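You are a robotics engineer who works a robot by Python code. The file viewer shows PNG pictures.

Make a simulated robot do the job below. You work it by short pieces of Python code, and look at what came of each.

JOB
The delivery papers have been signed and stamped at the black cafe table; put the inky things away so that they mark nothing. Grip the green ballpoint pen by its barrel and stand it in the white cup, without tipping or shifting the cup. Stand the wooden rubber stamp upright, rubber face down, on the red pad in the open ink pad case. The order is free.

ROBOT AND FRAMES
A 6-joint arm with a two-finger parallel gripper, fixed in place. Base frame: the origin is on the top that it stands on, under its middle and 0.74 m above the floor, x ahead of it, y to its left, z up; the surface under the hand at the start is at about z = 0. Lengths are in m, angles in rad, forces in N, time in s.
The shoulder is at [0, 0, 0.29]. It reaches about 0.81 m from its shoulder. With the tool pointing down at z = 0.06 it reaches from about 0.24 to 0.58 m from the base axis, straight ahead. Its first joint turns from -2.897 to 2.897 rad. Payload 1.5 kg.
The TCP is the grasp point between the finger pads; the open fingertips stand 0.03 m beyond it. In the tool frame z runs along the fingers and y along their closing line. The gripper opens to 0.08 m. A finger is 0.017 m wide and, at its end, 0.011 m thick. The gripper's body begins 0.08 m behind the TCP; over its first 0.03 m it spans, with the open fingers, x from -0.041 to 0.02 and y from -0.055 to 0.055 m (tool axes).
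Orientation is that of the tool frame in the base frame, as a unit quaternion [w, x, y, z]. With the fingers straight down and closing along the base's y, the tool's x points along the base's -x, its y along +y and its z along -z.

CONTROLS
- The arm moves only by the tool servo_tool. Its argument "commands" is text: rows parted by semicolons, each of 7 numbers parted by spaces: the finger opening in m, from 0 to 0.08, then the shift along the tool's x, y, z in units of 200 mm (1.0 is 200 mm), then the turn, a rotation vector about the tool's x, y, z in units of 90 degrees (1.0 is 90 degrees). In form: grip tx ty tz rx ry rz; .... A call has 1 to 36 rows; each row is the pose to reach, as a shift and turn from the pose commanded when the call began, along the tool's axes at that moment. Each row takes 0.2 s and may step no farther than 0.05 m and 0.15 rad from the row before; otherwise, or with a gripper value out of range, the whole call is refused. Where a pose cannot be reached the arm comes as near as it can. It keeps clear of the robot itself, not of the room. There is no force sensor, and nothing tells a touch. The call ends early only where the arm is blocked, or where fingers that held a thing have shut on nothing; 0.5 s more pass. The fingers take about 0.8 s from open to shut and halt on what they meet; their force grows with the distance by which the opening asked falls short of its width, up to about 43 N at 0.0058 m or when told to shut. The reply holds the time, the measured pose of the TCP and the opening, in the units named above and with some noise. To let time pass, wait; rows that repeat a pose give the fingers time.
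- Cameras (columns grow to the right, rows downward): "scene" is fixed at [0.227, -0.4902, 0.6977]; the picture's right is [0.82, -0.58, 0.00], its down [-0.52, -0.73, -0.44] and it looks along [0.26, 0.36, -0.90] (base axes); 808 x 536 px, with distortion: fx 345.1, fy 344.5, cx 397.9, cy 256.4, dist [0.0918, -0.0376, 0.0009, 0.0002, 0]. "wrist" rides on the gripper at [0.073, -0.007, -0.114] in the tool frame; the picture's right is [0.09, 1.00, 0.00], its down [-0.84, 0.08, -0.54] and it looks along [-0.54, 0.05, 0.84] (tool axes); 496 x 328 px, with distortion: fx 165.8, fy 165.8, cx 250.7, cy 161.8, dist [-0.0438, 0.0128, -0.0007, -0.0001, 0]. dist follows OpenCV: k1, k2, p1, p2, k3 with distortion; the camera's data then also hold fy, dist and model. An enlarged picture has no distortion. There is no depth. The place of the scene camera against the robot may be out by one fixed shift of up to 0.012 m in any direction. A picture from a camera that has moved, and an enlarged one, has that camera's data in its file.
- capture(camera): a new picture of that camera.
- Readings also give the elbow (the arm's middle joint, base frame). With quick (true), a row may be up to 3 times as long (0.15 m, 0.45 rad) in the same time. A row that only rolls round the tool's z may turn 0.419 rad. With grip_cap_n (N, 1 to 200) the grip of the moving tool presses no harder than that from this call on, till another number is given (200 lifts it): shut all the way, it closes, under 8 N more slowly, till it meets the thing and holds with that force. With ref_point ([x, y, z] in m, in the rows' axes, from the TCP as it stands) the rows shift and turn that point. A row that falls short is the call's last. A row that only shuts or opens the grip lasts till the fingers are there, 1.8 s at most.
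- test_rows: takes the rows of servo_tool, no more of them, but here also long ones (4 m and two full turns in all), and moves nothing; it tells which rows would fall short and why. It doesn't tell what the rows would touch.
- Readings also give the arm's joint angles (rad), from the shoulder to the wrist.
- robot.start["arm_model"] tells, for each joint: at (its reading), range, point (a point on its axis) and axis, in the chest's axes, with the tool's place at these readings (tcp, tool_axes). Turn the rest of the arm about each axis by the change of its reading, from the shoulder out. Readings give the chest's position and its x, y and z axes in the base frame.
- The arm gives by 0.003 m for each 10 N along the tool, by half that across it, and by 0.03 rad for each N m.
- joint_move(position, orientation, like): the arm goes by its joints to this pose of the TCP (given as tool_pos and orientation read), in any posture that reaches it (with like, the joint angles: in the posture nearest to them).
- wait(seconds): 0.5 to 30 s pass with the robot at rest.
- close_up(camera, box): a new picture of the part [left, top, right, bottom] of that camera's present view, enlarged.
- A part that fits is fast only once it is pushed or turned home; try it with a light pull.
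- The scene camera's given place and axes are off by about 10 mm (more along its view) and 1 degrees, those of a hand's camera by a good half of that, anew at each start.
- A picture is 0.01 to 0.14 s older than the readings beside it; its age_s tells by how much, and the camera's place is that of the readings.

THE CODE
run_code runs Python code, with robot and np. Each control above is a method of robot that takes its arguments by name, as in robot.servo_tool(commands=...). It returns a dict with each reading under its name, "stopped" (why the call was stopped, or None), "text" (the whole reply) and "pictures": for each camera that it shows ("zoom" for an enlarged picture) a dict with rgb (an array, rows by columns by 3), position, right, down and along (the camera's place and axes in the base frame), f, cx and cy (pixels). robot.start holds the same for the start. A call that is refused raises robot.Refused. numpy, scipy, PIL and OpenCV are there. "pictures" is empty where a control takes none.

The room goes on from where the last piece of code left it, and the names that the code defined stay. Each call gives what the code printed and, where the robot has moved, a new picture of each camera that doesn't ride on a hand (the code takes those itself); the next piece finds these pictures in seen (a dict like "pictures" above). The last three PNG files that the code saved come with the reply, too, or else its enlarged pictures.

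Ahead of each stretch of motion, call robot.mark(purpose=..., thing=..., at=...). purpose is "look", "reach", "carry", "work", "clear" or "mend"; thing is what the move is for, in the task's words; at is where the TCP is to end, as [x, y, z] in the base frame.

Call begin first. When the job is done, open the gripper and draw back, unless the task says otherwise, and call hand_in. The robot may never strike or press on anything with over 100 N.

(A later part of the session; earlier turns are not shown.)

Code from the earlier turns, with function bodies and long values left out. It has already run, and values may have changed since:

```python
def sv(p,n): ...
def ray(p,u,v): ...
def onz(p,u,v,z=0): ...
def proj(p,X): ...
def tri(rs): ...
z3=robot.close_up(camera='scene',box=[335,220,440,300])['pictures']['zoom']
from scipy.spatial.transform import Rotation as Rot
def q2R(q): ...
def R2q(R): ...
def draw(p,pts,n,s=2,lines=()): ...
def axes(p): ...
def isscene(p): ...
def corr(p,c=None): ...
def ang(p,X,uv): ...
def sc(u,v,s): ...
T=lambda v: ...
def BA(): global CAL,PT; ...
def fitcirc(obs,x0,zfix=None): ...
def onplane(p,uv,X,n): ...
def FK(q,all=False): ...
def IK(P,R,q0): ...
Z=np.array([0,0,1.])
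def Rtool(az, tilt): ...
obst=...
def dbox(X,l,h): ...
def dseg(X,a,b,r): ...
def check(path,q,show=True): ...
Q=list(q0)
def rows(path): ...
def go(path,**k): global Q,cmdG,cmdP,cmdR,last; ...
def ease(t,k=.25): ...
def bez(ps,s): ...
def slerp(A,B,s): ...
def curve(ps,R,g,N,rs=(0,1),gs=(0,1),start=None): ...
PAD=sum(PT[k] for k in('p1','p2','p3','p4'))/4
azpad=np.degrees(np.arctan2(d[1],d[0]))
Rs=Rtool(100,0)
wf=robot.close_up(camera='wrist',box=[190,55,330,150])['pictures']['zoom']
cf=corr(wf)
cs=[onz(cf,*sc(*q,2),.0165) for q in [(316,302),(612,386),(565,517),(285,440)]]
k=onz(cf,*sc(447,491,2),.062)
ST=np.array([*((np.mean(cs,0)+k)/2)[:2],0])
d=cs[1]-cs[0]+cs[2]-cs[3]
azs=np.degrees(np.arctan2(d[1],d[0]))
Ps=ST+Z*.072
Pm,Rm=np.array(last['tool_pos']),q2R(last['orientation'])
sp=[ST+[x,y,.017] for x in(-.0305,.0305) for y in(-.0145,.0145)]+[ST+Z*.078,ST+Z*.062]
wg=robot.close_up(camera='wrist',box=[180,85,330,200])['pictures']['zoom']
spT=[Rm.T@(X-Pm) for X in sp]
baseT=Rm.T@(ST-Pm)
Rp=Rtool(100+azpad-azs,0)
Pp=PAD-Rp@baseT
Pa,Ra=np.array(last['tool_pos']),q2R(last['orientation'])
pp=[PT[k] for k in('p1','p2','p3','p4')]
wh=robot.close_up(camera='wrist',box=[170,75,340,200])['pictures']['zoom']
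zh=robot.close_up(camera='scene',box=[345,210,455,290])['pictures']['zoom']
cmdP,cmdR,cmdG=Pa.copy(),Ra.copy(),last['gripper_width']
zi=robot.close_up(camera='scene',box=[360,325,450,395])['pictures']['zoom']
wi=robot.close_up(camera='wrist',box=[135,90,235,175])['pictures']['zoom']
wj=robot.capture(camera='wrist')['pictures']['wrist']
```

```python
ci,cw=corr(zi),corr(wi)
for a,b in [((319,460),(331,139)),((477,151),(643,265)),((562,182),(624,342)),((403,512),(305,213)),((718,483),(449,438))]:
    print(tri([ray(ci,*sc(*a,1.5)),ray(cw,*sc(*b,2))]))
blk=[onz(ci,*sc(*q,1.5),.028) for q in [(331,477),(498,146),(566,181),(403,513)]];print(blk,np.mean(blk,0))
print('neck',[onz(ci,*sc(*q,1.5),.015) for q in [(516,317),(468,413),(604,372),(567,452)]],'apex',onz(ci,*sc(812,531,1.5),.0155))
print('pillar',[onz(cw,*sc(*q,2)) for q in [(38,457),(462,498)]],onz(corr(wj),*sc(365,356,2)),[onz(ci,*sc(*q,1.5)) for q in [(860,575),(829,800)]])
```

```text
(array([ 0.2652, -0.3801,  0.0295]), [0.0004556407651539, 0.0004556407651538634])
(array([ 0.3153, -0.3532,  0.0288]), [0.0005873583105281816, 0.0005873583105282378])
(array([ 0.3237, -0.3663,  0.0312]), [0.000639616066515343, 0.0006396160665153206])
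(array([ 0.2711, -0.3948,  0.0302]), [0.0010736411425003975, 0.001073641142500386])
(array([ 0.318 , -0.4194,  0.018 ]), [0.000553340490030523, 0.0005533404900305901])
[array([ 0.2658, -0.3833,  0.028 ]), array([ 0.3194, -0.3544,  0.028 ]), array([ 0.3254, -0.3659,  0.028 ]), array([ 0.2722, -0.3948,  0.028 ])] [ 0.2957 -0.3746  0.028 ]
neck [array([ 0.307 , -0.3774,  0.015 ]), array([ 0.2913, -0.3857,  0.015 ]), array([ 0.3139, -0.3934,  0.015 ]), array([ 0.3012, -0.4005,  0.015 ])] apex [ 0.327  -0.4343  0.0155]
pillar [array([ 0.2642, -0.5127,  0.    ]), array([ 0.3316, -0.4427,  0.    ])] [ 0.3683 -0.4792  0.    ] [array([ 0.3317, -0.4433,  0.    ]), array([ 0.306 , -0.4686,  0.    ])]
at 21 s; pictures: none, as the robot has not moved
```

```python
B0=np.array([.2950,-.3746,0]); az0=118.4
def hv(a): return np.array([np.cos(np.radians(a)),np.sin(np.radians(a)),0])
obst.pop('spray',None)
obst['pad']=np.array([[x,y,.015] for x in np.arange(.32,.5,.015) for y in np.arange(-.26,-.11,.015)])
gp=np.array([0,0,.019])  # tool point that lies on the stamp's axis height
R1=Rtool(az0,-6); P1=B0-hv(az0)*.0015+Z*.0148-R1@gp
p_a=curve([P1+Z*.10+hv(az0)*.015,P1+Z*.05+hv(az0)*.004,P1],R1,.08,11,gs=(0,.3),rs=(0,.7))
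q=check(p_a,Q);print()
B1=np.array([.195,-.26,0]);az1=157
R2=Rtool(az1,-6); P2=B1-hv(az1)*.0015+Z*.0153-R2@gp
p_b=curve([P1+Z*.04+hv(az0)*.01,P2+Z*.04,P2],R2,.06,10,start=(P1,R1,.06),rs=(.1,.95))
q=check(p_b,q);print()
R3=Rtool(az1,60)
gp3=np.array([0,0,.03]); P3=B1-hv(az1)*.0005+Z*.0135-R3@gp3
print([P3+R3@np.array([x,0,.03])-B1 for x in(-.0085,.0085)],[.010-(P3+R3@np.array([x,0,.03])-B1)@hv(az1) for x in(-.0085,.0085)])
tp=curve([P3+R3@gp3],R3,.078,11,start=(P2+R2@gp3,R2,.078)); p_c=[(P-R@gp3,R,g) for P,R,g in tp]
q=check(p_c,q);print([round(min((P+R@np.array([x,0,.03]))[2] for x in(-.0085,.0085)),4) for P,R,g in p_c],(P3+R3@np.array([-.045,0,-.08]))[2])
faceT=R3.T@(B1+hv(az1)*.010+Z*.0146-P3)
R4=Rtool(90+azpad,-30);P4=PAD-R4@faceT
tp=curve([P3+R3@faceT+Z*.06,PAD+Z*.08,PAD+Z*.02],R4,.06,16,start=(P3+R3@faceT,R3,.06),rs=(.08,1)); p_d=[(P-R@faceT,R,g) for P,R,g in tp]+[(P4,R4,.075)]
q=check(p_d,q)
```

```text
[ 0.342 -0.293  0.133] [ 0.71  0.67  1.56 -0.28  1.06 -0.22] e0.000 dq0.02  cup 0.124(3) pillar 0.079(2) pad 0.089(0)
[ 0.332 -0.306  0.132] [ 0.74  0.66  1.57 -0.28  1.03 -0.21] e0.000 dq0.04  cup 0.129(3) pillar 0.068(2) pad 0.088(0)
[ 0.318 -0.324  0.128] [ 0.79  0.67  1.58 -0.27  0.99 -0.18] e0.000 dq0.05  cup 0.137(3) pillar 0.059(2) pad 0.087(0)
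[ 0.307 -0.34   0.12 ] [ 0.83  0.69  1.59 -0.26  0.95 -0.15] e0.000 dq0.05  cup 0.143(3) pillar 0.057(2) pad 0.087(0)
[ 0.3   -0.352  0.109] [ 0.86  0.71  1.59 -0.25  0.89 -0.1 ] e0.000 dq0.05  cup 0.145(3) pillar 0.053(4) pad 0.086(0)
[ 0.296 -0.361  0.095] [ 0.88  0.74  1.6  -0.24  0.83 -0.04] e0.000 dq0.06  cup 0.146(3) pillar 0.049(4) pad 0.086(0)
[ 0.294 -0.367  0.08 ] [ 0.89  0.77  1.6  -0.23  0.78  0.  ] e0.000 dq0.05  cup 0.146(3) pillar 0.046(4) pad 0.085(0)
[ 0.294 -0.371  0.063] [ 0.89  0.82  1.59 -0.22  0.74  0.02] e0.000 dq0.04  cup 0.147(3) pillar 0.043(4) pad 0.084(0)
[ 0.294 -0.373  0.047] [ 0.89  0.86  1.57 -0.22  0.71  0.02] e0.000 dq0.04  cup 0.148(3) pillar 0.041(4) pad 0.084(0)
[ 0.295 -0.374  0.037] [ 0.89  0.88  1.57 -0.21  0.69  0.03] e0.000 dq0.03  cup 0.148(3) pillar 0.040(4) pad 0.082(1)
[ 0.295 -0.374  0.034] [ 0.89  0.89  1.56 -0.21  0.68  0.03] e0.000 dq0.01  cup 0.148(3) pillar 0.040(4) pad 0.082(1)

[ 0.294 -0.373  0.037] [ 0.89  0.88  1.57 -0.21  0.68  0.03] e0.000 dq0.01  cup 0.147(3) pillar 0.041(4) pad 0.086(1)
[ 0.29  -0.368  0.045] [ 0.9   0.85  1.61 -0.2   0.68  0.  ] e0.000 dq0.04  cup 0.145(3) pillar 0.047(4) pad 0.083(0)
[ 0.279 -0.355  0.055] [ 0.9   0.78  1.7  -0.18  0.65 -0.08] e0.000 dq0.09  cup 0.140(3) pillar 0.065(4) pad 0.069(0)
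[ 0.262 -0.335  0.062] [ 0.91  0.71  1.83 -0.14  0.58 -0.2 ] e0.000 dq0.13  cup 0.139(3) pillar 0.090(4) pad 0.056(0)
[ 0.243 -0.314  0.064] [ 0.92  0.64  1.96 -0.09  0.51 -0.32] e0.000 dq0.13  cup 0.127(2) pillar 0.118(2) pad 0.055(0)
[ 0.224 -0.292  0.062] [ 0.93  0.59  2.08 -0.03  0.43 -0.46] e0.000 dq0.14  cup 0.118(2) pillar 0.141(2) pad 0.065(0)
[ 0.208 -0.274  0.056] [ 0.95  0.57  2.18  0.05  0.35 -0.61] e0.000 dq0.16  cup 0.115(2) pillar 0.159(2) pad 0.082(0)
[ 0.198 -0.263  0.046] [ 0.96  0.58  2.23  0.14  0.28 -0.78] e0.000 dq0.16  cup 0.112(2) pillar 0.170(2) pad 0.094(0)
[ 0.195 -0.26   0.037] [ 0.97  0.6   2.24  0.2   0.25 -0.88] e0.000 dq0.10  cup 0.110(2) pillar 0.172(2) pad 0.099(0)
[ 0.195 -0.26   0.034] [ 0.97  0.61  2.24  0.22  0.24 -0.89] e0.000 dq0.02  cup 0.109(2) pillar 0.172(2) pad 0.099(0)

[array([ 0.0044, -0.0019,  0.0061]), array([-0.0035,  0.0015,  0.0209])] [np.float64(0.014750000000000003), np.float64(0.006250000000000012)]
[ 0.195 -0.26   0.034] [ 0.96  0.62  2.22  0.11  0.28 -0.79] e0.000 dq0.11  cup 0.109(2) pillar 0.170(2) pad 0.096(0)
[ 0.197 -0.261  0.035] [ 0.92  0.64  2.16 -0.1   0.4  -0.63] e0.000 dq0.20  cup 0.109(2) pillar 0.162(2) pad 0.095(0)
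[ 0.2   -0.262  0.036] [ 0.88  0.68  2.04 -0.27  0.61 -0.54] e0.000 dq0.21  cup 0.109(2) pillar 0.141(2) pad 0.092(1)
[ 0.204 -0.264  0.036] [ 0.84  0.76  1.9  -0.39  0.85 -0.52] e0.000 dq0.24  cup 0.109(2) pillar 0.119(2) pad 0.088(1)
[ 0.207 -0.265  0.036] [ 0.8   0.84  1.75 -0.49  1.09 -0.55] e0.000 dq0.24  cup 0.109(2) pillar 0.096(4) pad 0.079(2)
[ 0.211 -0.267  0.035] [ 0.78  0.94  1.59 -0.58  1.33 -0.61] e0.000 dq0.24  cup 0.110(2) pillar 0.078(4) pad 0.066(2)
[ 0.213 -0.268  0.034] [ 0.75  1.06  1.42 -0.69  1.57 -0.69] e0.000 dq0.25  cup 0.113(2) pillar 0.066(4) pad 0.052(2)
[ 0.216 -0.269  0.032] [ 0.74  1.18  1.24 -0.82  1.83 -0.8 ] e0.000 dq0.26  cup 0.117(2) pillar 0.061(4) pad 0.038(2)
[ 0.218 -0.27   0.03 ] [ 0.72  1.3   1.06 -0.97  2.09 -0.94] e0.000 dq0.26  cup 0.122(1) pillar 0.052(4) pad 0.024(2)
[ 0.219 -0.27   0.029] [ 0.72  1.38  0.94 -1.1   2.27 -1.06] e0.000 dq0.18  cup 0.119(5) pillar 0.047(4) pad 0.016(2)
[ 0.219 -0.27   0.028] [ 0.72  1.41  0.9  -1.15  2.34 -1.11] e0.000 dq0.07  cup 0.114(5) pillar 0.046(4) pad 0.014(2)
[np.float64(0.0039), np.float64(0.0051), np.float64(0.0051), np.float64(0.0051), np.float64(0.0051), np.float64(0.0051), np.float64(0.0052), np.float64(0.0055), np.float64(0.0058), np.float64(0.006), np.float64(0.0061)] 0.029528856829700283
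[ 0.219 -0.27   0.03 ] [ 0.72  1.41  0.9  -1.15  2.34 -1.11] e0.000 dq0.01  cup 0.115(5) pillar 0.046(4) pad 0.015(2)
[ 0.221 -0.27   0.036] [ 0.71  1.38  0.93 -1.14  2.33 -1.1 ] e0.000 dq0.03  cup 0.119(5) pillar 0.046(4) pad 0.022(2)
[ 0.225 -0.269  0.046] [ 0.71  1.31  1.   -1.07  2.24 -1.04] e0.000 dq0.08  cup 0.119(2) pillar 0.050(5) pad 0.037(2)
[ 0.236 -0.265  0.06 ] [ 0.7   1.22  1.08 -0.97  2.13 -0.97] e0.000 dq0.12  cup 0.111(2) pillar 0.059(5) pad 0.058(2)
[ 0.255 -0.259  0.074] [ 0.67  1.11  1.17 -0.84  1.97 -0.88] e0.000 dq0.15  cup 0.104(2) pillar 0.072(4) pad 0.068(1)
[ 0.278 -0.252  0.087] [ 0.65  1.01  1.26 -0.72  1.81 -0.8 ] e0.000 dq0.16  cup 0.098(0) pillar 0.088(4) pad 0.058(0)
[ 0.304 -0.244  0.096] [ 0.62  0.92  1.33 -0.6   1.65 -0.73] e0.000 dq0.16  cup 0.092(0) pillar 0.107(4) pad 0.053(0)
[ 0.332 -0.235  0.103] [ 0.58  0.85  1.39 -0.49  1.48 -0.66] e0.000 dq0.17  cup 0.092(0) pillar 0.123(2) pad 0.056(0)
[ 0.359 -0.226  0.106] [ 0.55  0.79  1.46 -0.38  1.3  -0.6 ] e0.000 dq0.18  cup 0.100(0) pillar 0.139(2) pad 0.059(0)
[ 0.384 -0.218  0.106] [ 0.52  0.75  1.53 -0.28  1.1  -0.54] e0.000 dq0.20  cup 0.088(3) pillar 0.156(2) pad 0.059(0)
[ 0.405 -0.21   0.103] [ 0.5   0.71  1.62 -0.16  0.87 -0.5 ] e0.000 dq0.23  cup 0.070(3) pillar 0.171(2) pad 0.056(0)
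[ 0.421 -0.203  0.095] [ 0.48  0.68  1.73 -0.02  0.61 -0.49] e0.000 dq0.26  cup 0.052(3) pillar 0.183(2) pad 0.049(0)
[ 0.429 -0.199  0.086] [ 0.48  0.67  1.85  0.22  0.35 -0.6 ] e0.000 dq0.26  cup 0.039(3) pillar 0.191(2) pad 0.039(0)
[ 0.431 -0.197  0.077] [ 0.48  0.67  1.93  0.78  0.17 -1.08] e0.000 dq0.56  cup 0.026(3) pillar 0.194(2) pad 0.032(0)
[ 0.43  -0.196  0.071] [ 0.49  0.68  1.99  1.67  0.14 -1.96] e0.000 dq0.89  cup 0.020(3) pillar 0.196(2) pad 0.026(0)
[ 0.429 -0.196  0.069] [ 0.49  0.68  2.01  1.95  0.16 -2.26] e0.000 dq0.30  cup 0.019(3) pillar 0.197(2) pad 0.024(0)
[ 0.429 -0.196  0.049] [ 0.49  0.74  2.    2.22  0.19 -2.55] e0.000 dq0.29  cup 0.019(3) pillar 0.197(2) pad 0.004(0)
at 21 s; pictures: none, as the robot has not moved
```

```python
for az4 in (175,180,185):
    R4=Rtool(az4,-30);P4=PAD-R4@faceT
    tp=curve([P3+R3@faceT+Z*.06,PAD+Z*.08,PAD+Z*.02],R4,.06,16,start=(P3+R3@faceT,R3,.06),rs=(.08,1)); p_d=[(P-R@faceT,R,g) for P,R,g in tp]+[(P4,R4,.075)]
    q=check(p_a+p_b+p_c+p_d[:10],Q,False);check(p_d[10:],q);print()
def rows_free(path): return '; '.join(' '.join(f'{v:.5f}' for v in [g,*(cmdR.T@(P-cmdP)/.2),*(Rot.from_matrix(cmdR.T@R).as_rotvec()/(np.pi/2))]) for P,R,g in path)
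print(robot.test_rows(commands=rows_free((p_a+p_b+p_c+p_d)[1::2]))['text'])
```

```text
[ 0.405 -0.21   0.103] [ 0.52  0.72  1.61 -0.13  0.89 -0.65] e0.000 dq0.22  cup 0.078(3) pillar 0.169(2) pad 0.055(0)
[ 0.421 -0.204  0.095] [ 0.51  0.69  1.71  0.05  0.65 -0.7 ] e0.000 dq0.25  cup 0.061(3) pillar 0.180(2) pad 0.048(0)
[ 0.429 -0.2    0.086] [ 0.51  0.68  1.82  0.35  0.41 -0.9 ] e0.000 dq0.30  cup 0.051(3) pillar 0.188(2) pad 0.039(0)
[ 0.43  -0.199  0.077] [ 0.52  0.68  1.91  0.86  0.27 -1.37] e0.000 dq0.51  cup 0.045(3) pillar 0.192(2) pad 0.032(0)
[ 0.429 -0.198  0.071] [ 0.53  0.69  1.96  1.38  0.25 -1.89] e0.000 dq0.53  cup 0.043(3) pillar 0.194(2) pad 0.026(0)
[ 0.429 -0.198  0.069] [ 0.54  0.7   1.98  1.56  0.25 -2.08] e0.000 dq0.19  cup 0.044(3) pillar 0.194(2) pad 0.024(0)
[ 0.429 -0.198  0.049] [ 0.54  0.75  1.97  1.77  0.26 -2.31] e0.000 dq0.22  cup 0.044(3) pillar 0.194(2) pad 0.004(0)

[ 0.405 -0.211  0.103] [ 0.53  0.72  1.59 -0.11  0.92 -0.75] e0.000 dq0.22  cup 0.083(3) pillar 0.168(2) pad 0.054(0)
[ 0.421 -0.205  0.095] [ 0.52  0.7   1.7   0.08  0.68 -0.82] e0.000 dq0.24  cup 0.069(3) pillar 0.178(2) pad 0.048(0)
[ 0.429 -0.201  0.086] [ 0.53  0.69  1.81  0.4   0.46 -1.05] e0.000 dq0.32  cup 0.060(3) pillar 0.185(4) pad 0.039(0)
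[ 0.43  -0.2    0.077] [ 0.54  0.69  1.89  0.85  0.33 -1.48] e0.000 dq0.46  cup 0.057(3) pillar 0.187(2) pad 0.032(0)
[ 0.429 -0.199  0.071] [ 0.56  0.7   1.94  1.25  0.31 -1.89] e0.000 dq0.42  cup 0.058(3) pillar 0.188(2) pad 0.026(0)
[ 0.429 -0.199  0.069] [ 0.56  0.71  1.95  1.39  0.31 -2.05] e0.000 dq0.15  cup 0.056(2) pillar 0.188(2) pad 0.024(0)
[ 0.429 -0.199  0.049] [ 0.56  0.76  1.95  1.57  0.31 -2.23] e0.000 dq0.18  cup 0.047(2) pillar 0.188(2) pad 0.005(0)

[ 0.406 -0.211  0.102] [ 0.53  0.73  1.58 -0.1   0.94 -0.84] e0.000 dq0.21  cup 0.090(3) pillar 0.163(4) pad 0.054(0)
[ 0.421 -0.206  0.095] [ 0.53  0.71  1.68  0.1   0.72 -0.94] e0.000 dq0.23  cup 0.077(3) pillar 0.173(2) pad 0.047(0)
[ 0.429 -0.202  0.086] [ 0.55  0.7   1.78  0.42  0.51 -1.18] e0.000 dq0.31  cup 0.071(3) pillar 0.176(2) pad 0.039(0)
[ 0.43  -0.201  0.077] [ 0.56  0.7   1.86  0.82  0.4  -1.57] e0.000 dq0.40  cup 0.071(3) pillar 0.177(2) pad 0.031(0)
[ 0.429 -0.2    0.071] [ 0.58  0.71  1.91  1.14  0.37 -1.91] e0.000 dq0.34  cup 0.062(2) pillar 0.177(2) pad 0.026(0)
[ 0.429 -0.2    0.069] [ 0.59  0.72  1.93  1.25  0.38 -2.04] e0.000 dq0.12  cup 0.058(2) pillar 0.178(2) pad 0.024(0)
[ 0.429 -0.2    0.049] [ 0.59  0.77  1.92  1.4   0.37 -2.18] e0.000 dq0.15  cup 0.051(2) pillar 0.177(2) pad 0.004(0)

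every row is in reach
at 21 s; pictures: scene
```

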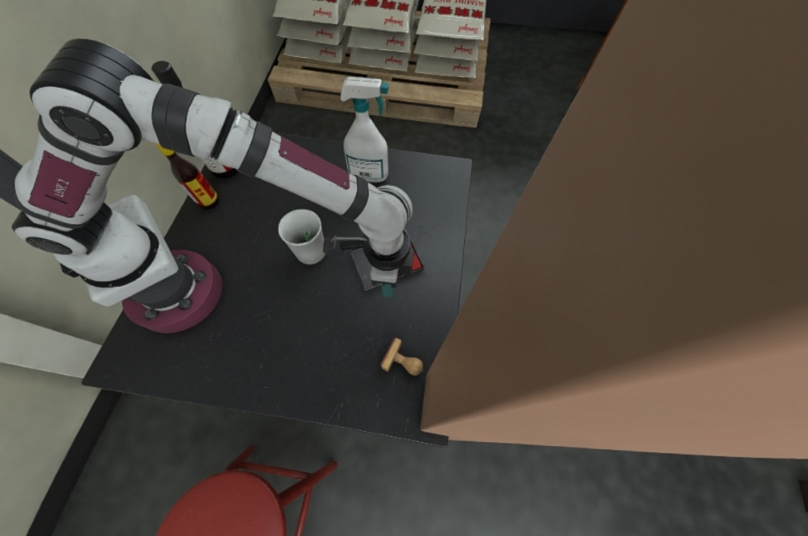

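```python
robot.mark(purpose='mend',thing='wooden rubber stamp',at=P1.tolist())
go(p_a,grip_cap_n=35)
wk=robot.close_up(camera='wrist',box=[160,80,350,210])['pictures']['zoom']; draw(corr(wk),blk,'b.png',2)
```

```text
clock: 24.2
tool_pos: [0.2964, -0.3747, 0.0342]
orientation: [0.047, 0.51, 0.858, -0.026]
gripper_width: 0.0798
joint angles: [0.892, 0.892, 0.0, 1.559, -0.206, 0.681, 0.03]
elbow: [0.1556, -0.1974, 0.4551]
joints allow a turn about the tool's z of: [2.967, -2.967]
chest position: [0.0011, -0.0, 0.2894]
chest axes: [[1.0, 0.0, 0.0], [0.0, 1.0, 0.0], [0.0, 0.0, 1.0]] 
stopped None err [ 0.0016 -0.0005  0.0005] [-0.0008 -0.0042  0.0027]
at 24 s; pictures: scene, b.png
```

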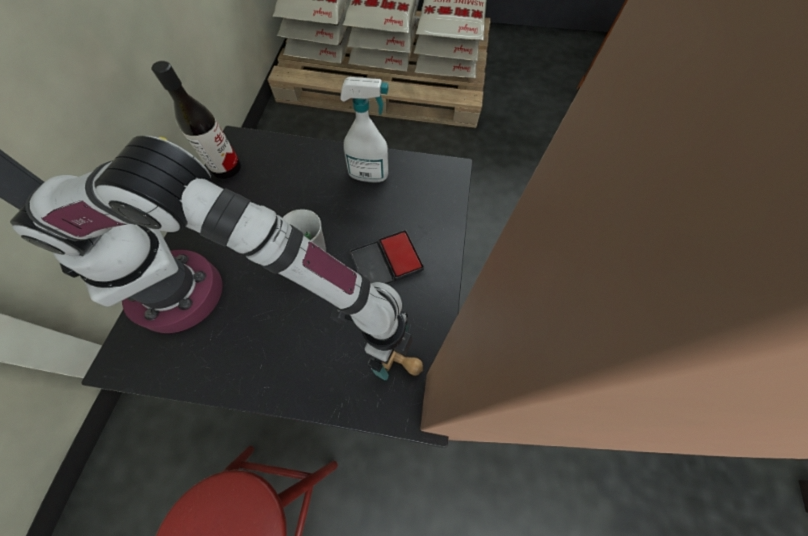

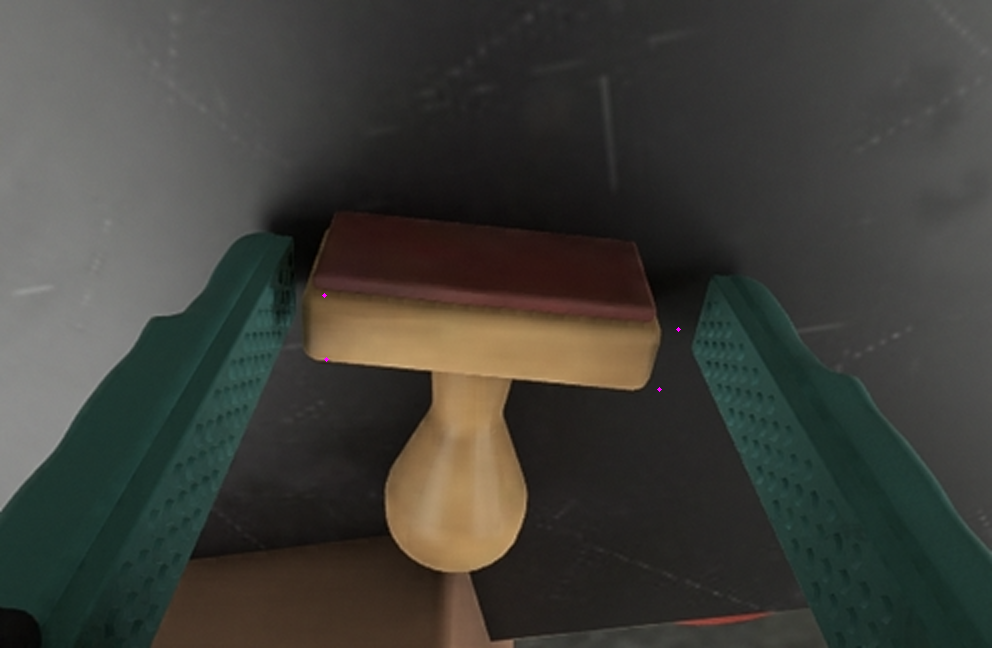

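```python
Pa,Ra=np.array(last['tool_pos']),q2R(last['orientation'])
cs=[onz(corr(wk),*sc(*q,2),.0285) for q in [(303,291),(662,324),(647,393),(305,358)]];print([Ra.T@(c-Pa) for c in cs])
dy=(Ra.T@(np.mean(cs,0)-Pa))[1]
P1=P1+R1[:,1]*dy
go([(P1,R1,.07),(P1,R1,0.)])
Pm,Rm=np.array(last['tool_pos']),q2R(last['orientation'])
wk=robot.close_up(camera='wrist',box=[160,80,350,210])['pictures']['zoom']; draw(corr(wk),[],'b.png',2)
```

```text
[array([ 0.0084, -0.0343,  0.0047]), array([0.0084, 0.0267, 0.0049]), array([-0.0063,  0.0276,  0.0065]), array([-0.0053, -0.0344,  0.0062])]
clock: 25.4
tool_pos: [0.2951, -0.3759, 0.0345]
orientation: [0.047, 0.51, 0.859, -0.026]
gripper_width: 0.0612
joint angles: [0.901, 0.888, 0.0, 1.564, -0.201, 0.677, 0.019]
elbow: [0.1552, -0.1951, 0.4568]
joints allow a turn about the tool's z of: [2.967, -2.967]
chest position: [0.0011, -0.0, 0.2894]
chest axes: [[1.0, 0.0, 0.0], [0.0, 1.0, 0.0], [0.0, 0.0, 1.0]] 
stopped None err [ 0.0035 -0.      0.0008] [-0.0008 -0.0041  0.0037]
at 25 s; pictures: scene, b.png
```

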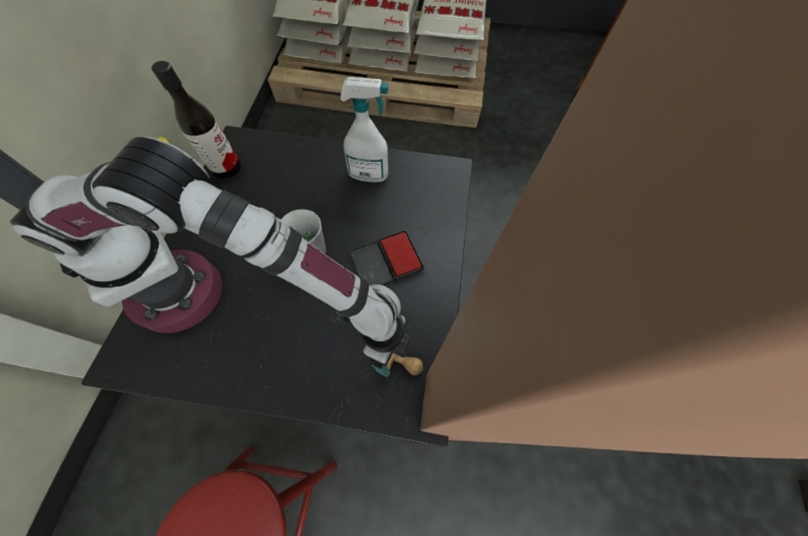

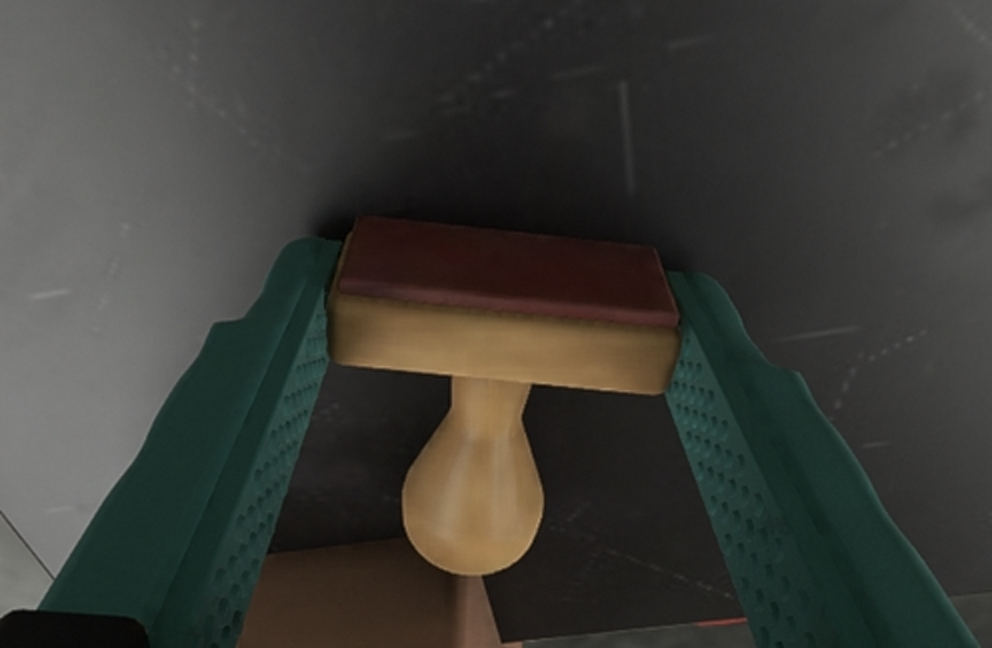

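```python
P2[2]=.0352
p_b=curve([P1+Z*.04+hv(az0)*.01,P2+Z*.04,P2],R2,0,12,rs=(.1,.95))
robot.mark(purpose='mend',thing='wooden rubber stamp',at=P2.tolist())
go(p_b)
wk=robot.close_up(camera='wrist',box=[160,80,350,210])['pictures']['zoom']; draw(corr(wk),[],'b.png',2)
```

```text
clock: 28.1
tool_pos: [0.1962, -0.262, 0.0352]
orientation: [0.048, 0.2, 0.979, -0.011]
gripper_width: 0.0612
joint angles: [0.96, 0.613, 0.0, 2.234, 0.168, 0.248, -0.841]
elbow: [0.1141, -0.1627, 0.5212]
joints allow a turn about the tool's z of: [3.84, -2.094]
chest position: [0.0011, -0.0, 0.2894]
chest axes: [[1.0, 0.0, 0.0], [0.0, 1.0, 0.0], [0.0, 0.0, 1.0]] 
stopped None err [ 0.0016 -0.0022  0.    ] [ 0.0003  0.0067 -0.0017]
at 28 s; pictures: scene, b.png
```

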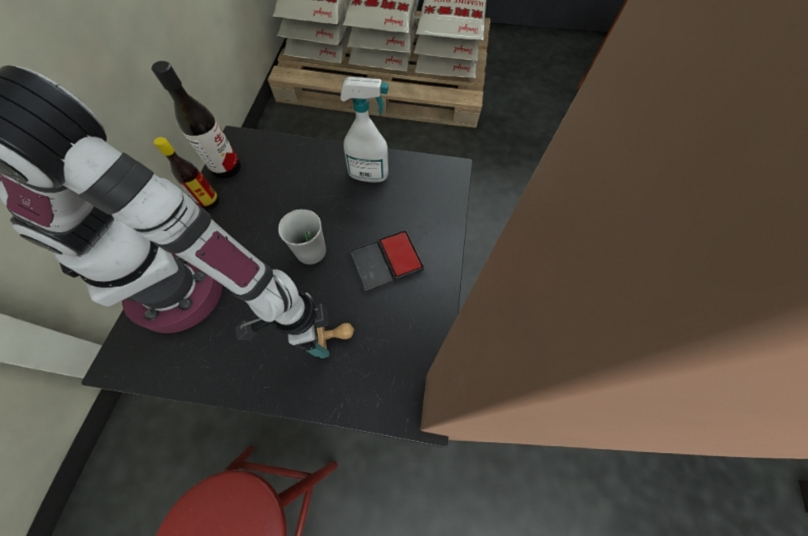

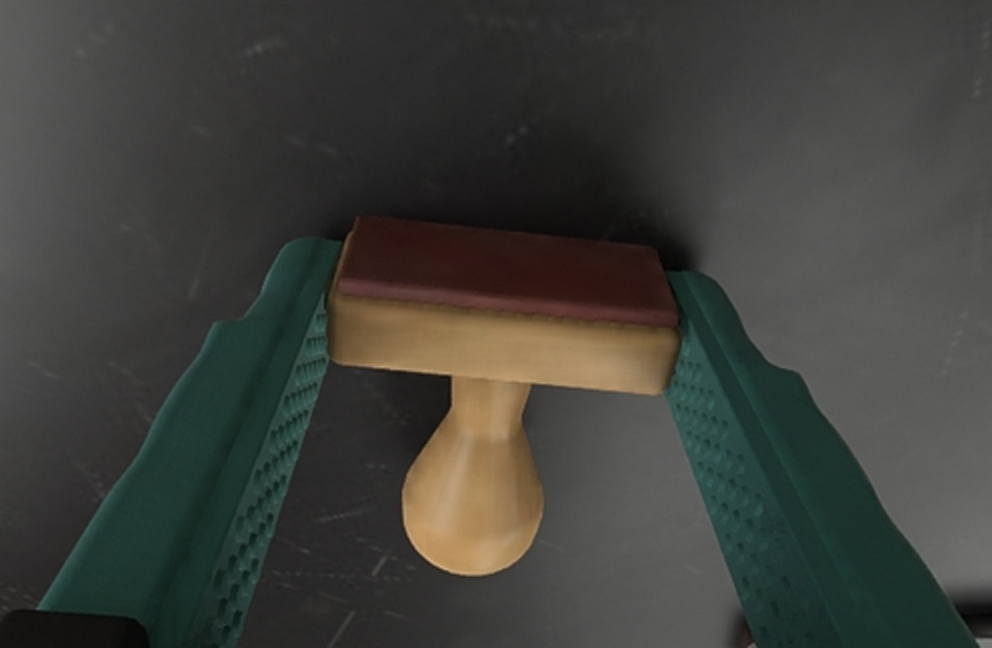

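```python
c=corr(wk)
fc=[onz(c,*sc(*q,2),z) for q,z in [((357,217),.002),((656,249),.002),((677,314),.0275),((341,278),.0275)]];print(fc)
cs=[onz(c,*sc(*q,2),.0285) for q in [(330,293),(685,328),(667,396),(330,362)]];print(cs,np.mean(cs,0))
F=np.mean(fc,0);d=fc[1]-fc[0]+fc[2]-fc[3];az1=np.degrees(np.arctan2(d[1],d[0]))+90;print(F,az1)
R3=Rtool(az1,60); tipc=F-hv(az1)*.0088;tipc[2]=.0125;P3=tipc-R3@gp3
tp=curve([tipc+Z*.004,tipc],R3,.079,12,start=(cmdP+cmdR@gp3,cmdR,.079)); p_c=[(cmdP,cmdR,.079)]+[(P-R@gp3,R,g) for P,R,g in tp]
check(p_c,Q)
robot.mark(purpose='mend',thing='wooden rubber stamp',at=P3.tolist())
go(p_c)
Pa,Ra=np.array(last['tool_pos']),q2R(last['orientation'])
fpts=[Pa+Ra@np.array([x,y,.03]) for x in(-.008,.008) for y in(-.0395,.0395)]
wk=robot.close_up(camera='wrist',box=[160,90,350,220])['pictures']['zoom']; draw(corr(wk),fc+fpts,'b.png',2)
zi=robot.close_up(camera='scene',box=[290,295,395,375])['pictures']['zoom'];draw(corr(zi),fc+fpts,'a.png',1.5)
```

```text
[array([ 0.1765, -0.2842,  0.002 ]), array([ 0.1999, -0.2309,  0.002 ]), array([ 0.1989, -0.2312,  0.0275]), array([ 0.1759, -0.2831,  0.0275])]
[array([ 0.1775, -0.2857,  0.0285]), array([ 0.2014, -0.2304,  0.0285]), array([ 0.215 , -0.2357,  0.0285]), array([ 0.1904, -0.2914,  0.0285])] [ 0.1961 -0.2608  0.0285]
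[ 0.1878 -0.2574  0.0147] 156.22880948775304
[ 0.195 -0.26   0.035] [ 0.97  0.61  2.24  0.21  0.24 -0.89] e0.000 dq0.05  cup 0.109(2) pillar 0.172(2) pad 0.095(0)
[ 0.195 -0.26   0.036] [ 0.96  0.61  2.23  0.12  0.27 -0.81] e0.000 dq0.09  cup 0.109(2) pillar 0.170(2) pad 0.095(0)
[ 0.197 -0.261  0.037] [ 0.93  0.63  2.17 -0.06  0.38 -0.66] e0.000 dq0.18  cup 0.109(2) pillar 0.164(2) pad 0.095(0)
[ 0.199 -0.262  0.039] [ 0.89  0.66  2.07 -0.23  0.56 -0.56] e0.000 dq0.18  cup 0.110(2) pillar 0.147(2) pad 0.094(1)
[ 0.203 -0.264  0.04 ] [ 0.85  0.72  1.95 -0.35  0.78 -0.53] e0.000 dq0.22  cup 0.110(2) pillar 0.126(2) pad 0.090(1)
[ 0.206 -0.265  0.04 ] [ 0.82  0.8   1.81 -0.45  1.   -0.54] e0.000 dq0.22  cup 0.110(2) pillar 0.104(5) pad 0.086(1)
[ 0.209 -0.266  0.039] [ 0.79  0.88  1.67 -0.53  1.22 -0.58] e0.000 dq0.22  cup 0.110(2) pillar 0.085(4) pad 0.076(2)
[ 0.212 -0.268  0.038] [ 0.77  0.98  1.52 -0.63  1.44 -0.64] e0.000 dq0.22  cup 0.111(2) pillar 0.070(4) pad 0.063(2)
[ 0.214 -0.269  0.036] [ 0.75  1.09  1.36 -0.73  1.67 -0.72] e0.000 dq0.23  cup 0.115(2) pillar 0.062(4) pad 0.050(2)
[ 0.217 -0.27   0.033] [ 0.74  1.21  1.19 -0.86  1.91 -0.83] e0.000 dq0.24  cup 0.119(2) pillar 0.056(4) pad 0.035(2)
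[ 0.218 -0.271  0.03 ] [ 0.73  1.32  1.03 -1.    2.14 -0.97] e0.000 dq0.23  cup 0.123(1) pillar 0.047(4) pad 0.023(2)
[ 0.219 -0.271  0.028] [ 0.72  1.4   0.92 -1.11  2.3  -1.07] e0.000 dq0.16  cup 0.118(5) pillar 0.043(4) pad 0.015(2)
[ 0.22  -0.271  0.028] [ 0.72  1.42  0.88 -1.16  2.36 -1.12] e0.000 dq0.06  cup 0.114(5) pillar 0.042(4) pad 0.013(2)
clock: 31.5
tool_pos: [0.2212, -0.2715, 0.029]
orientation: [-0.489, 0.18, 0.847, 0.104]
gripper_width: 0.0789
joint angles: [0.719, 1.428, 0.0, 0.86, -1.171, 2.382, -1.133]
elbow: [0.2281, -0.1985, 0.305]
joints allow a turn about the tool's z of: [4.014, -1.745]
chest position: [0.0011, -0.0, 0.2894]
chest axes: [[1.0, 0.0, 0.0], [0.0, 1.0, 0.0], [0.0, 0.0, 1.0]] 
stopped None err [ 0.0016 -0.0001  0.0015] [ 0.0001 -0.0001 -0.004 ]
at 32 s; pictures: scene, b.png, a.png
```

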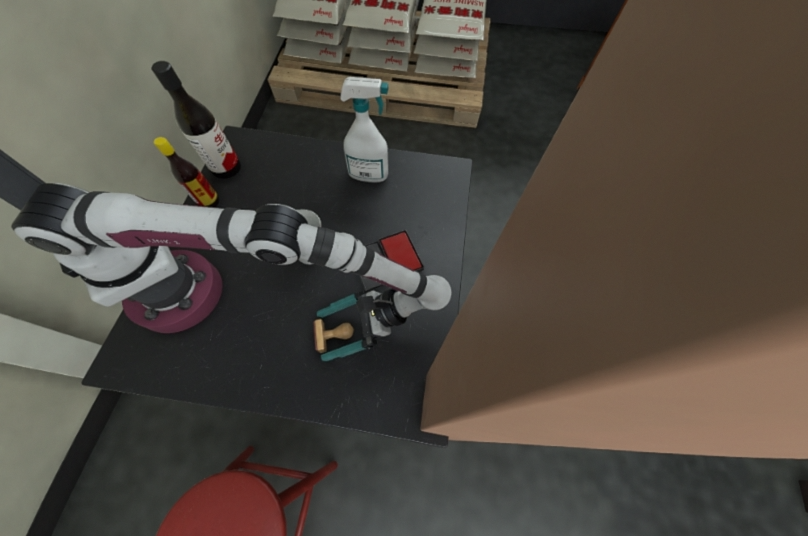

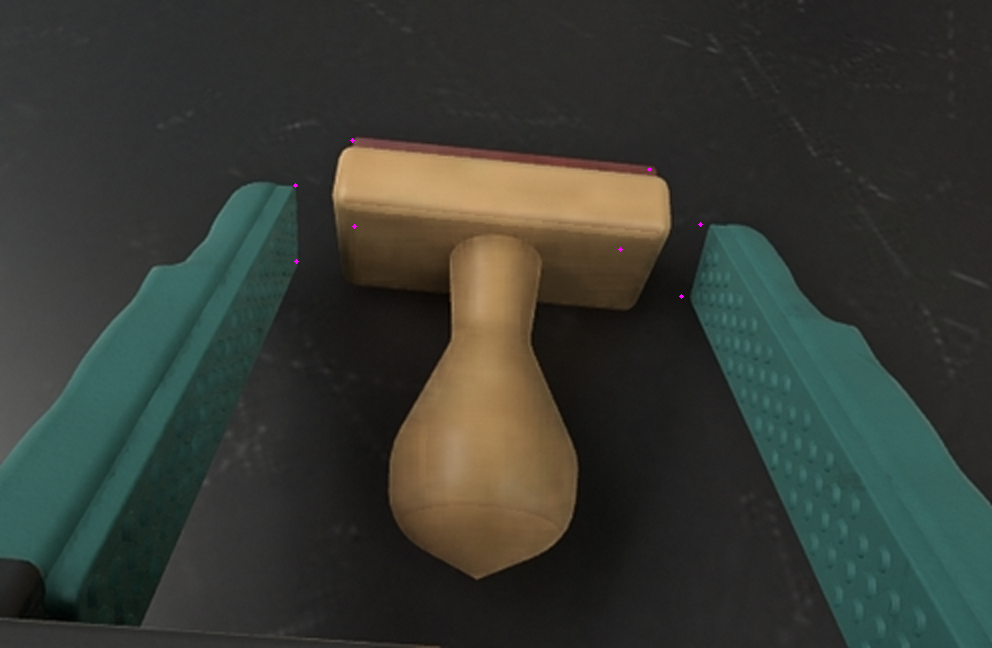

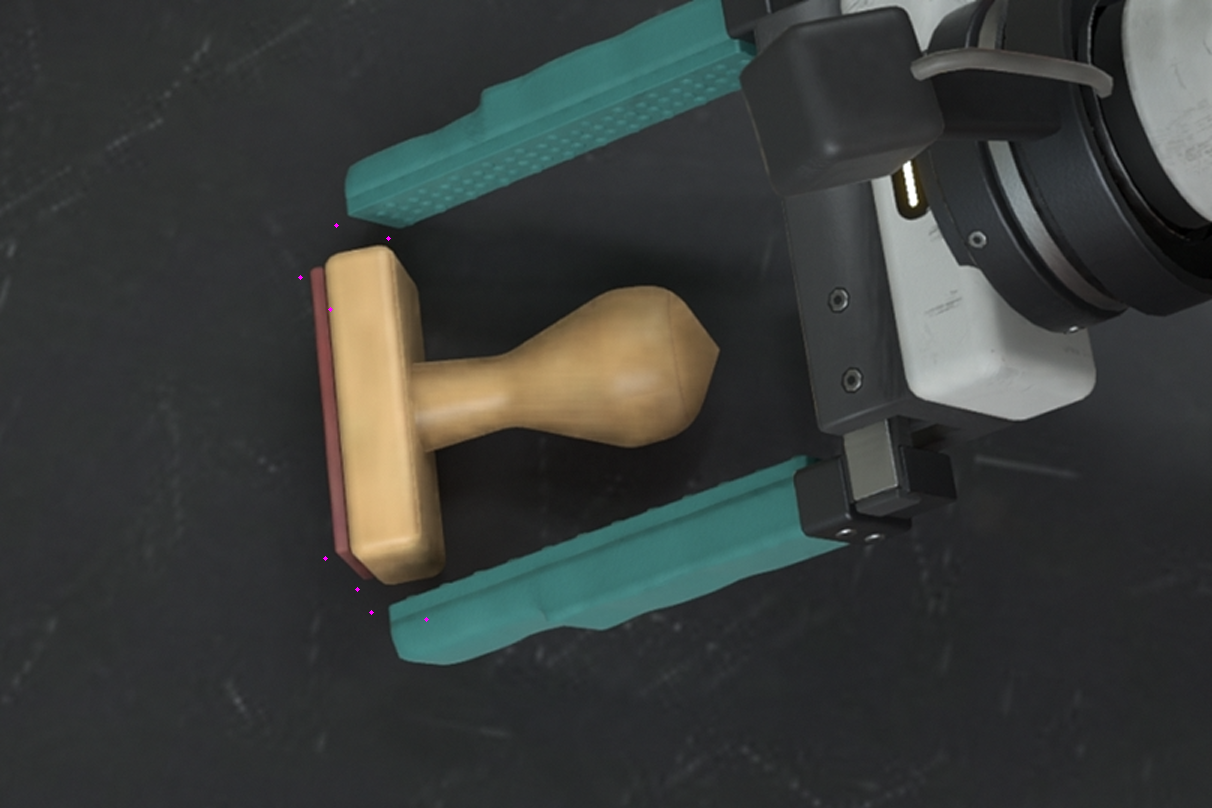

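```python
P3=P3+hv(az1)*.002
go([(P3,R3,.07),(P3,R3,0.)])
Pm,Rm=np.array(last['tool_pos']),q2R(last['orientation'])
print([(F-(Pm+Rm@np.array([x,0,.03])))@hv(az1) for x in(-.008,.008)])
wl=robot.close_up(camera='wrist',box=[160,90,350,220])['pictures']['zoom']; draw(corr(wl),fc,'b.png',2)
zi=robot.close_up(camera='scene',box=[290,295,395,375])['pictures']['zoom'];draw(corr(zi),fc,'a.png',1.5)
```

```text
clock: 32.4
tool_pos: [0.2202, -0.2711, 0.0288]
orientation: [-0.49, 0.179, 0.847, 0.103]
gripper_width: 0.061
joint angles: [0.721, 1.421, 0.0, 0.878, -1.161, 2.365, -1.119]
elbow: [0.2248, -0.1981, 0.3079]
joints allow a turn about the tool's z of: [4.014, -1.745]
chest position: [0.0011, -0.0, 0.2894]
chest axes: [[1.0, 0.0, 0.0], [0.0, 1.0, 0.0], [0.0, 0.0, 1.0]] 
stopped None err [ 0.0024 -0.0005  0.0013] [-0.0002  0.0018 -0.0011]
[np.float64(0.013174565725304899), np.float64(0.005195994192334408)]
at 32 s; pictures: scene, b.png, a.png
```

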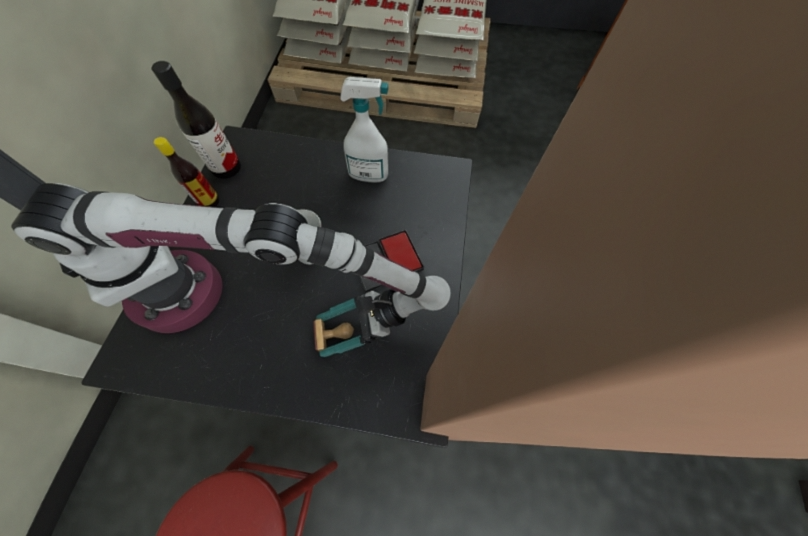

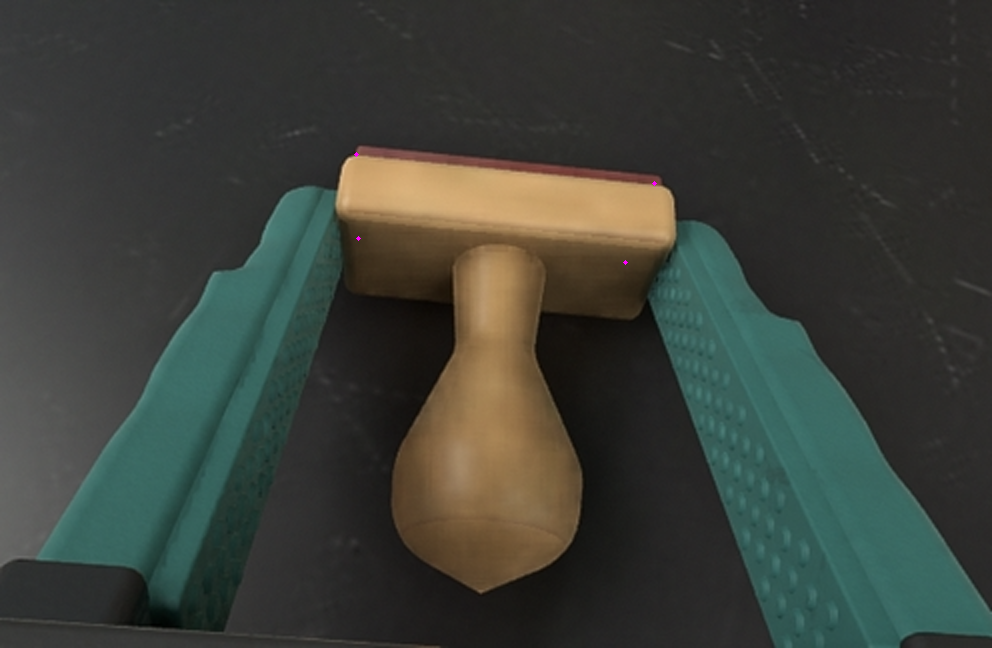

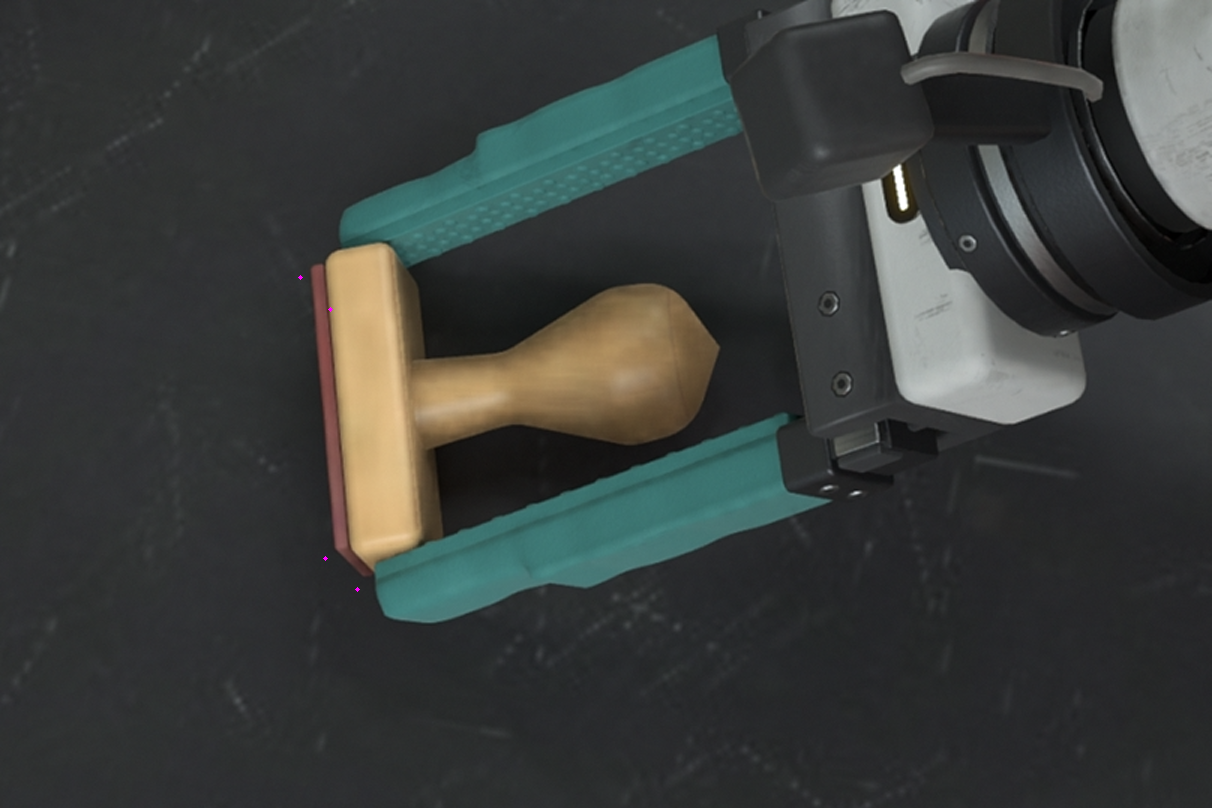

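```python
faceT=Rm.T@(F+hv(az1)*.0005-Pm);faceT[1]=0; fcT=[Rm.T@(X-Pm) for X in fc]
R4=Rtool(175,-29);P4=PAD-R4@faceT
f0=cmdP+cmdR@faceT
tp=curve([f0+Z*.07,PAD+Z*.07,PAD+Z*.015],R4,0,21,start=(f0,cmdR,0),rs=(.08,1)); p_d=[(P-R@faceT,R,g) for P,R,g in tp]
robot.mark(purpose='carry',thing='wooden rubber stamp',at=P4.tolist())
go(p_d)
Pa,Ra=np.array(last['tool_pos']),q2R(last['orientation']);print('face',Pa+Ra@faceT)
wm=robot.close_up(camera='wrist',box=[160,90,350,220])['pictures']['zoom']; draw(corr(wm),pp+[Pa+Ra@v for v in fcT],'b.png',2)
zm=robot.close_up(camera='scene',box=[345,205,450,285])['pictures']['zoom'];draw(corr(zm),pp+[Pa+Ra@v for v in fcT],'a.png',1.5)
```

```text
clock: 36.9
tool_pos: [0.4328, -0.1996, 0.0633]
orientation: [0.251, 0.042, 0.967, -0.011]
gripper_width: 0.0606
joint angles: [0.531, 0.717, 0.0, 1.953, 1.478, 0.241, -1.991]
elbow: [0.1894, -0.1096, 0.499]
joints allow a turn about the tool's z of: [5.061, -1.047]
chest position: [0.0011, -0.0, 0.2894]
chest axes: [[1.0, 0.0, 0.0], [0.0, 1.0, 0.0], [0.0, 0.0, 1.0]] 
stopped None err [ 0.0036 -0.0018 -0.0004] [-0.0003 -0.0018  0.0004]
face [ 0.4463 -0.2008  0.0274]
at 37 s; pictures: scene, b.png, a.png
```

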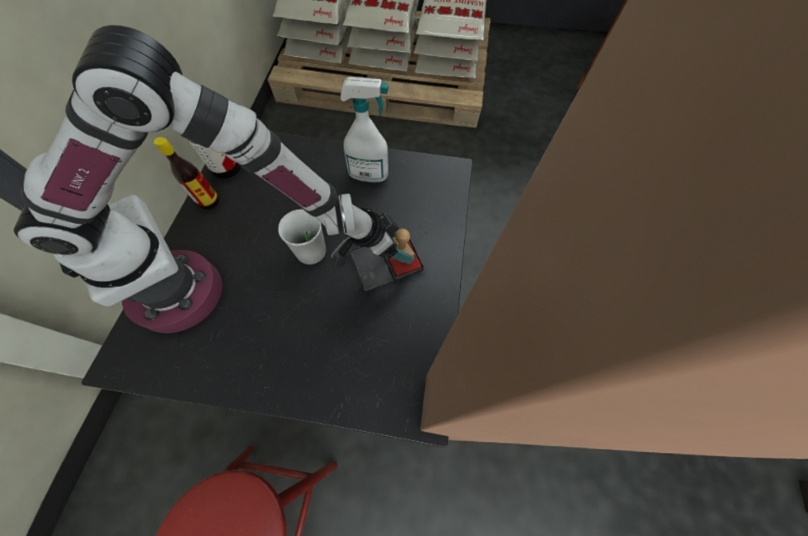

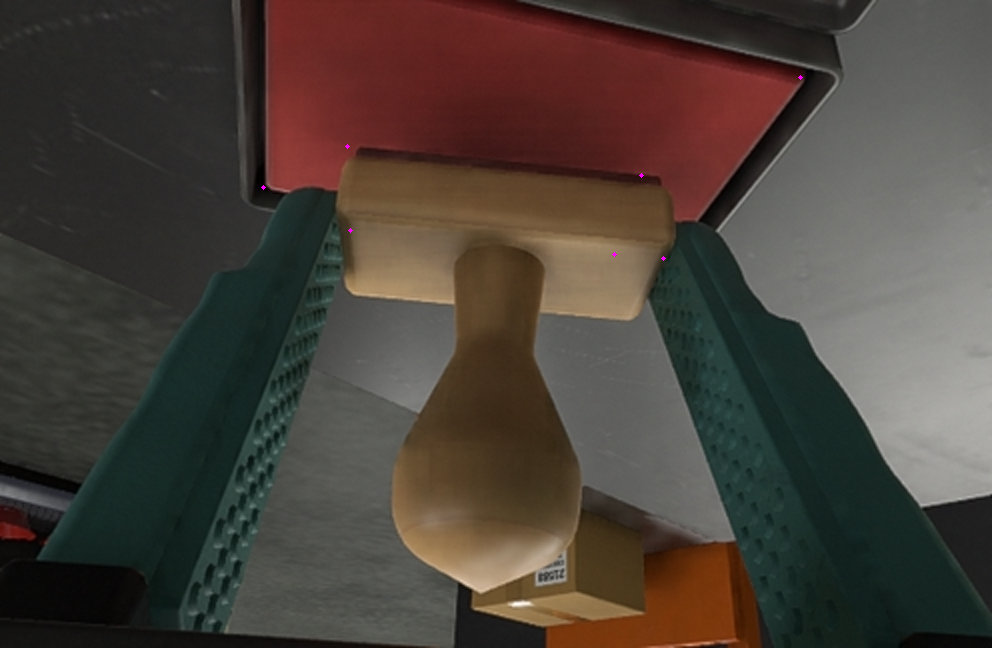

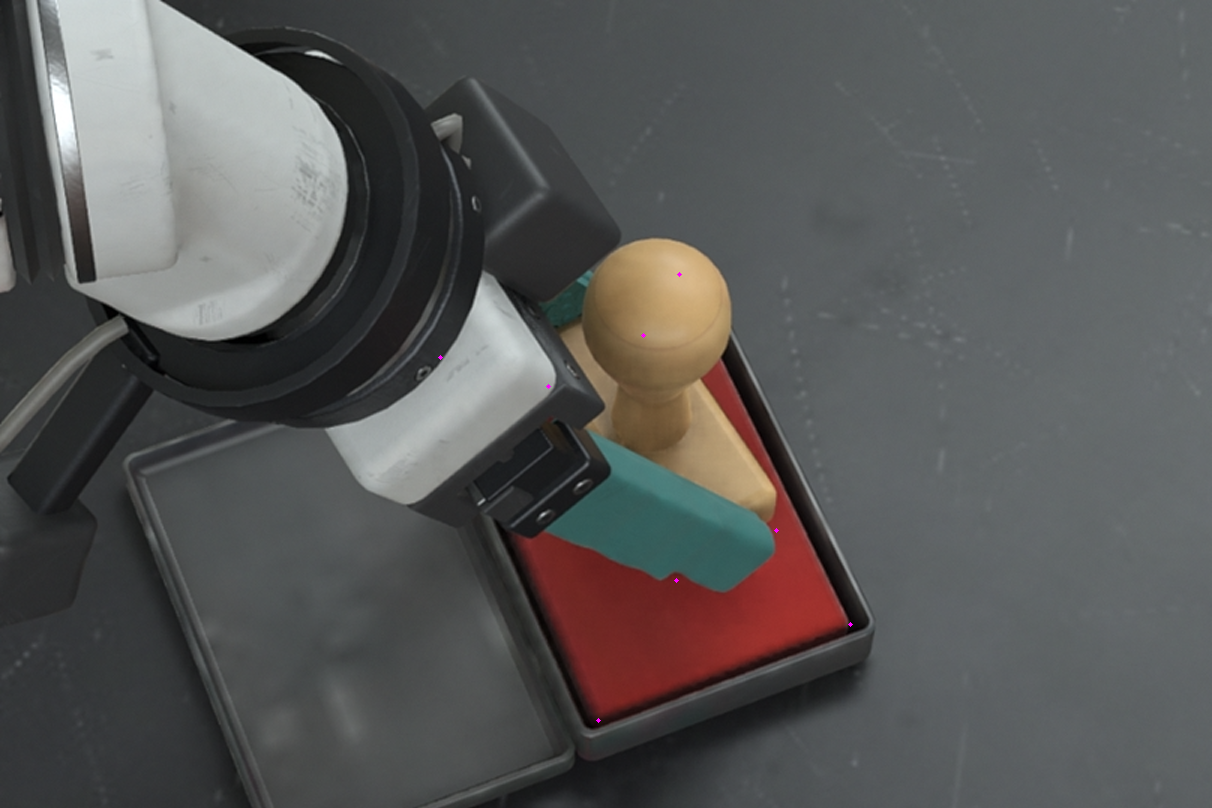

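```python
print([tri([ray(corr(wm),*sc(*q,2)),ray(corr(z3),*b)]) for q,b in[((805,79),(360,137)),((267,189),(634,314))]])
P4=cmdP+(PAD-(Pa+Ra@faceT))-Z*.0002
robot.mark(purpose='carry',thing='wooden rubber stamp',at=(PAD-R4@faceT).tolist())
go(curve([P4],R4,0,5))
Pa,Ra=np.array(last['tool_pos']),q2R(last['orientation']);print('face',Pa+Ra@faceT)
wm=robot.close_up(camera='wrist',box=[160,80,350,210])['pictures']['zoom']; draw(corr(wm),pp,'b.png',2)
zm=robot.close_up(camera='scene',box=[345,205,450,285])['pictures']['zoom'];draw(corr(zm),pp,'a.png',1.5)
```

```text
[(array([ 0.4249, -0.1427,  0.012 ]), [0.0004807084549382738, 0.00048070845493829075]), (array([ 0.4619, -0.2536,  0.013 ]), [0.0002697272088606214, 0.00026972720886065825])]
clock: 38.4
tool_pos: [0.4274, -0.197, 0.0501]
orientation: [0.251, 0.042, 0.967, -0.01]
gripper_width: 0.0606
joint angles: [0.531, 0.749, 0.0, 1.967, 1.7, 0.246, -2.22]
elbow: [0.1929, -0.1147, 0.4898]
joints allow a turn about the tool's z of: [5.236, -0.873]
chest position: [0.0011, -0.0, 0.2894]
chest axes: [[1.0, 0.0, 0.0], [0.0, 1.0, 0.0], [0.0, 0.0, 1.0]] 
stopped None err [ 0.0019 -0.001   0.0012] [ 0.0016 -0.0018  0.0009]
face [ 0.4409 -0.1981  0.0142]
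at 38 s; pictures: scene, b.png, a.png
```

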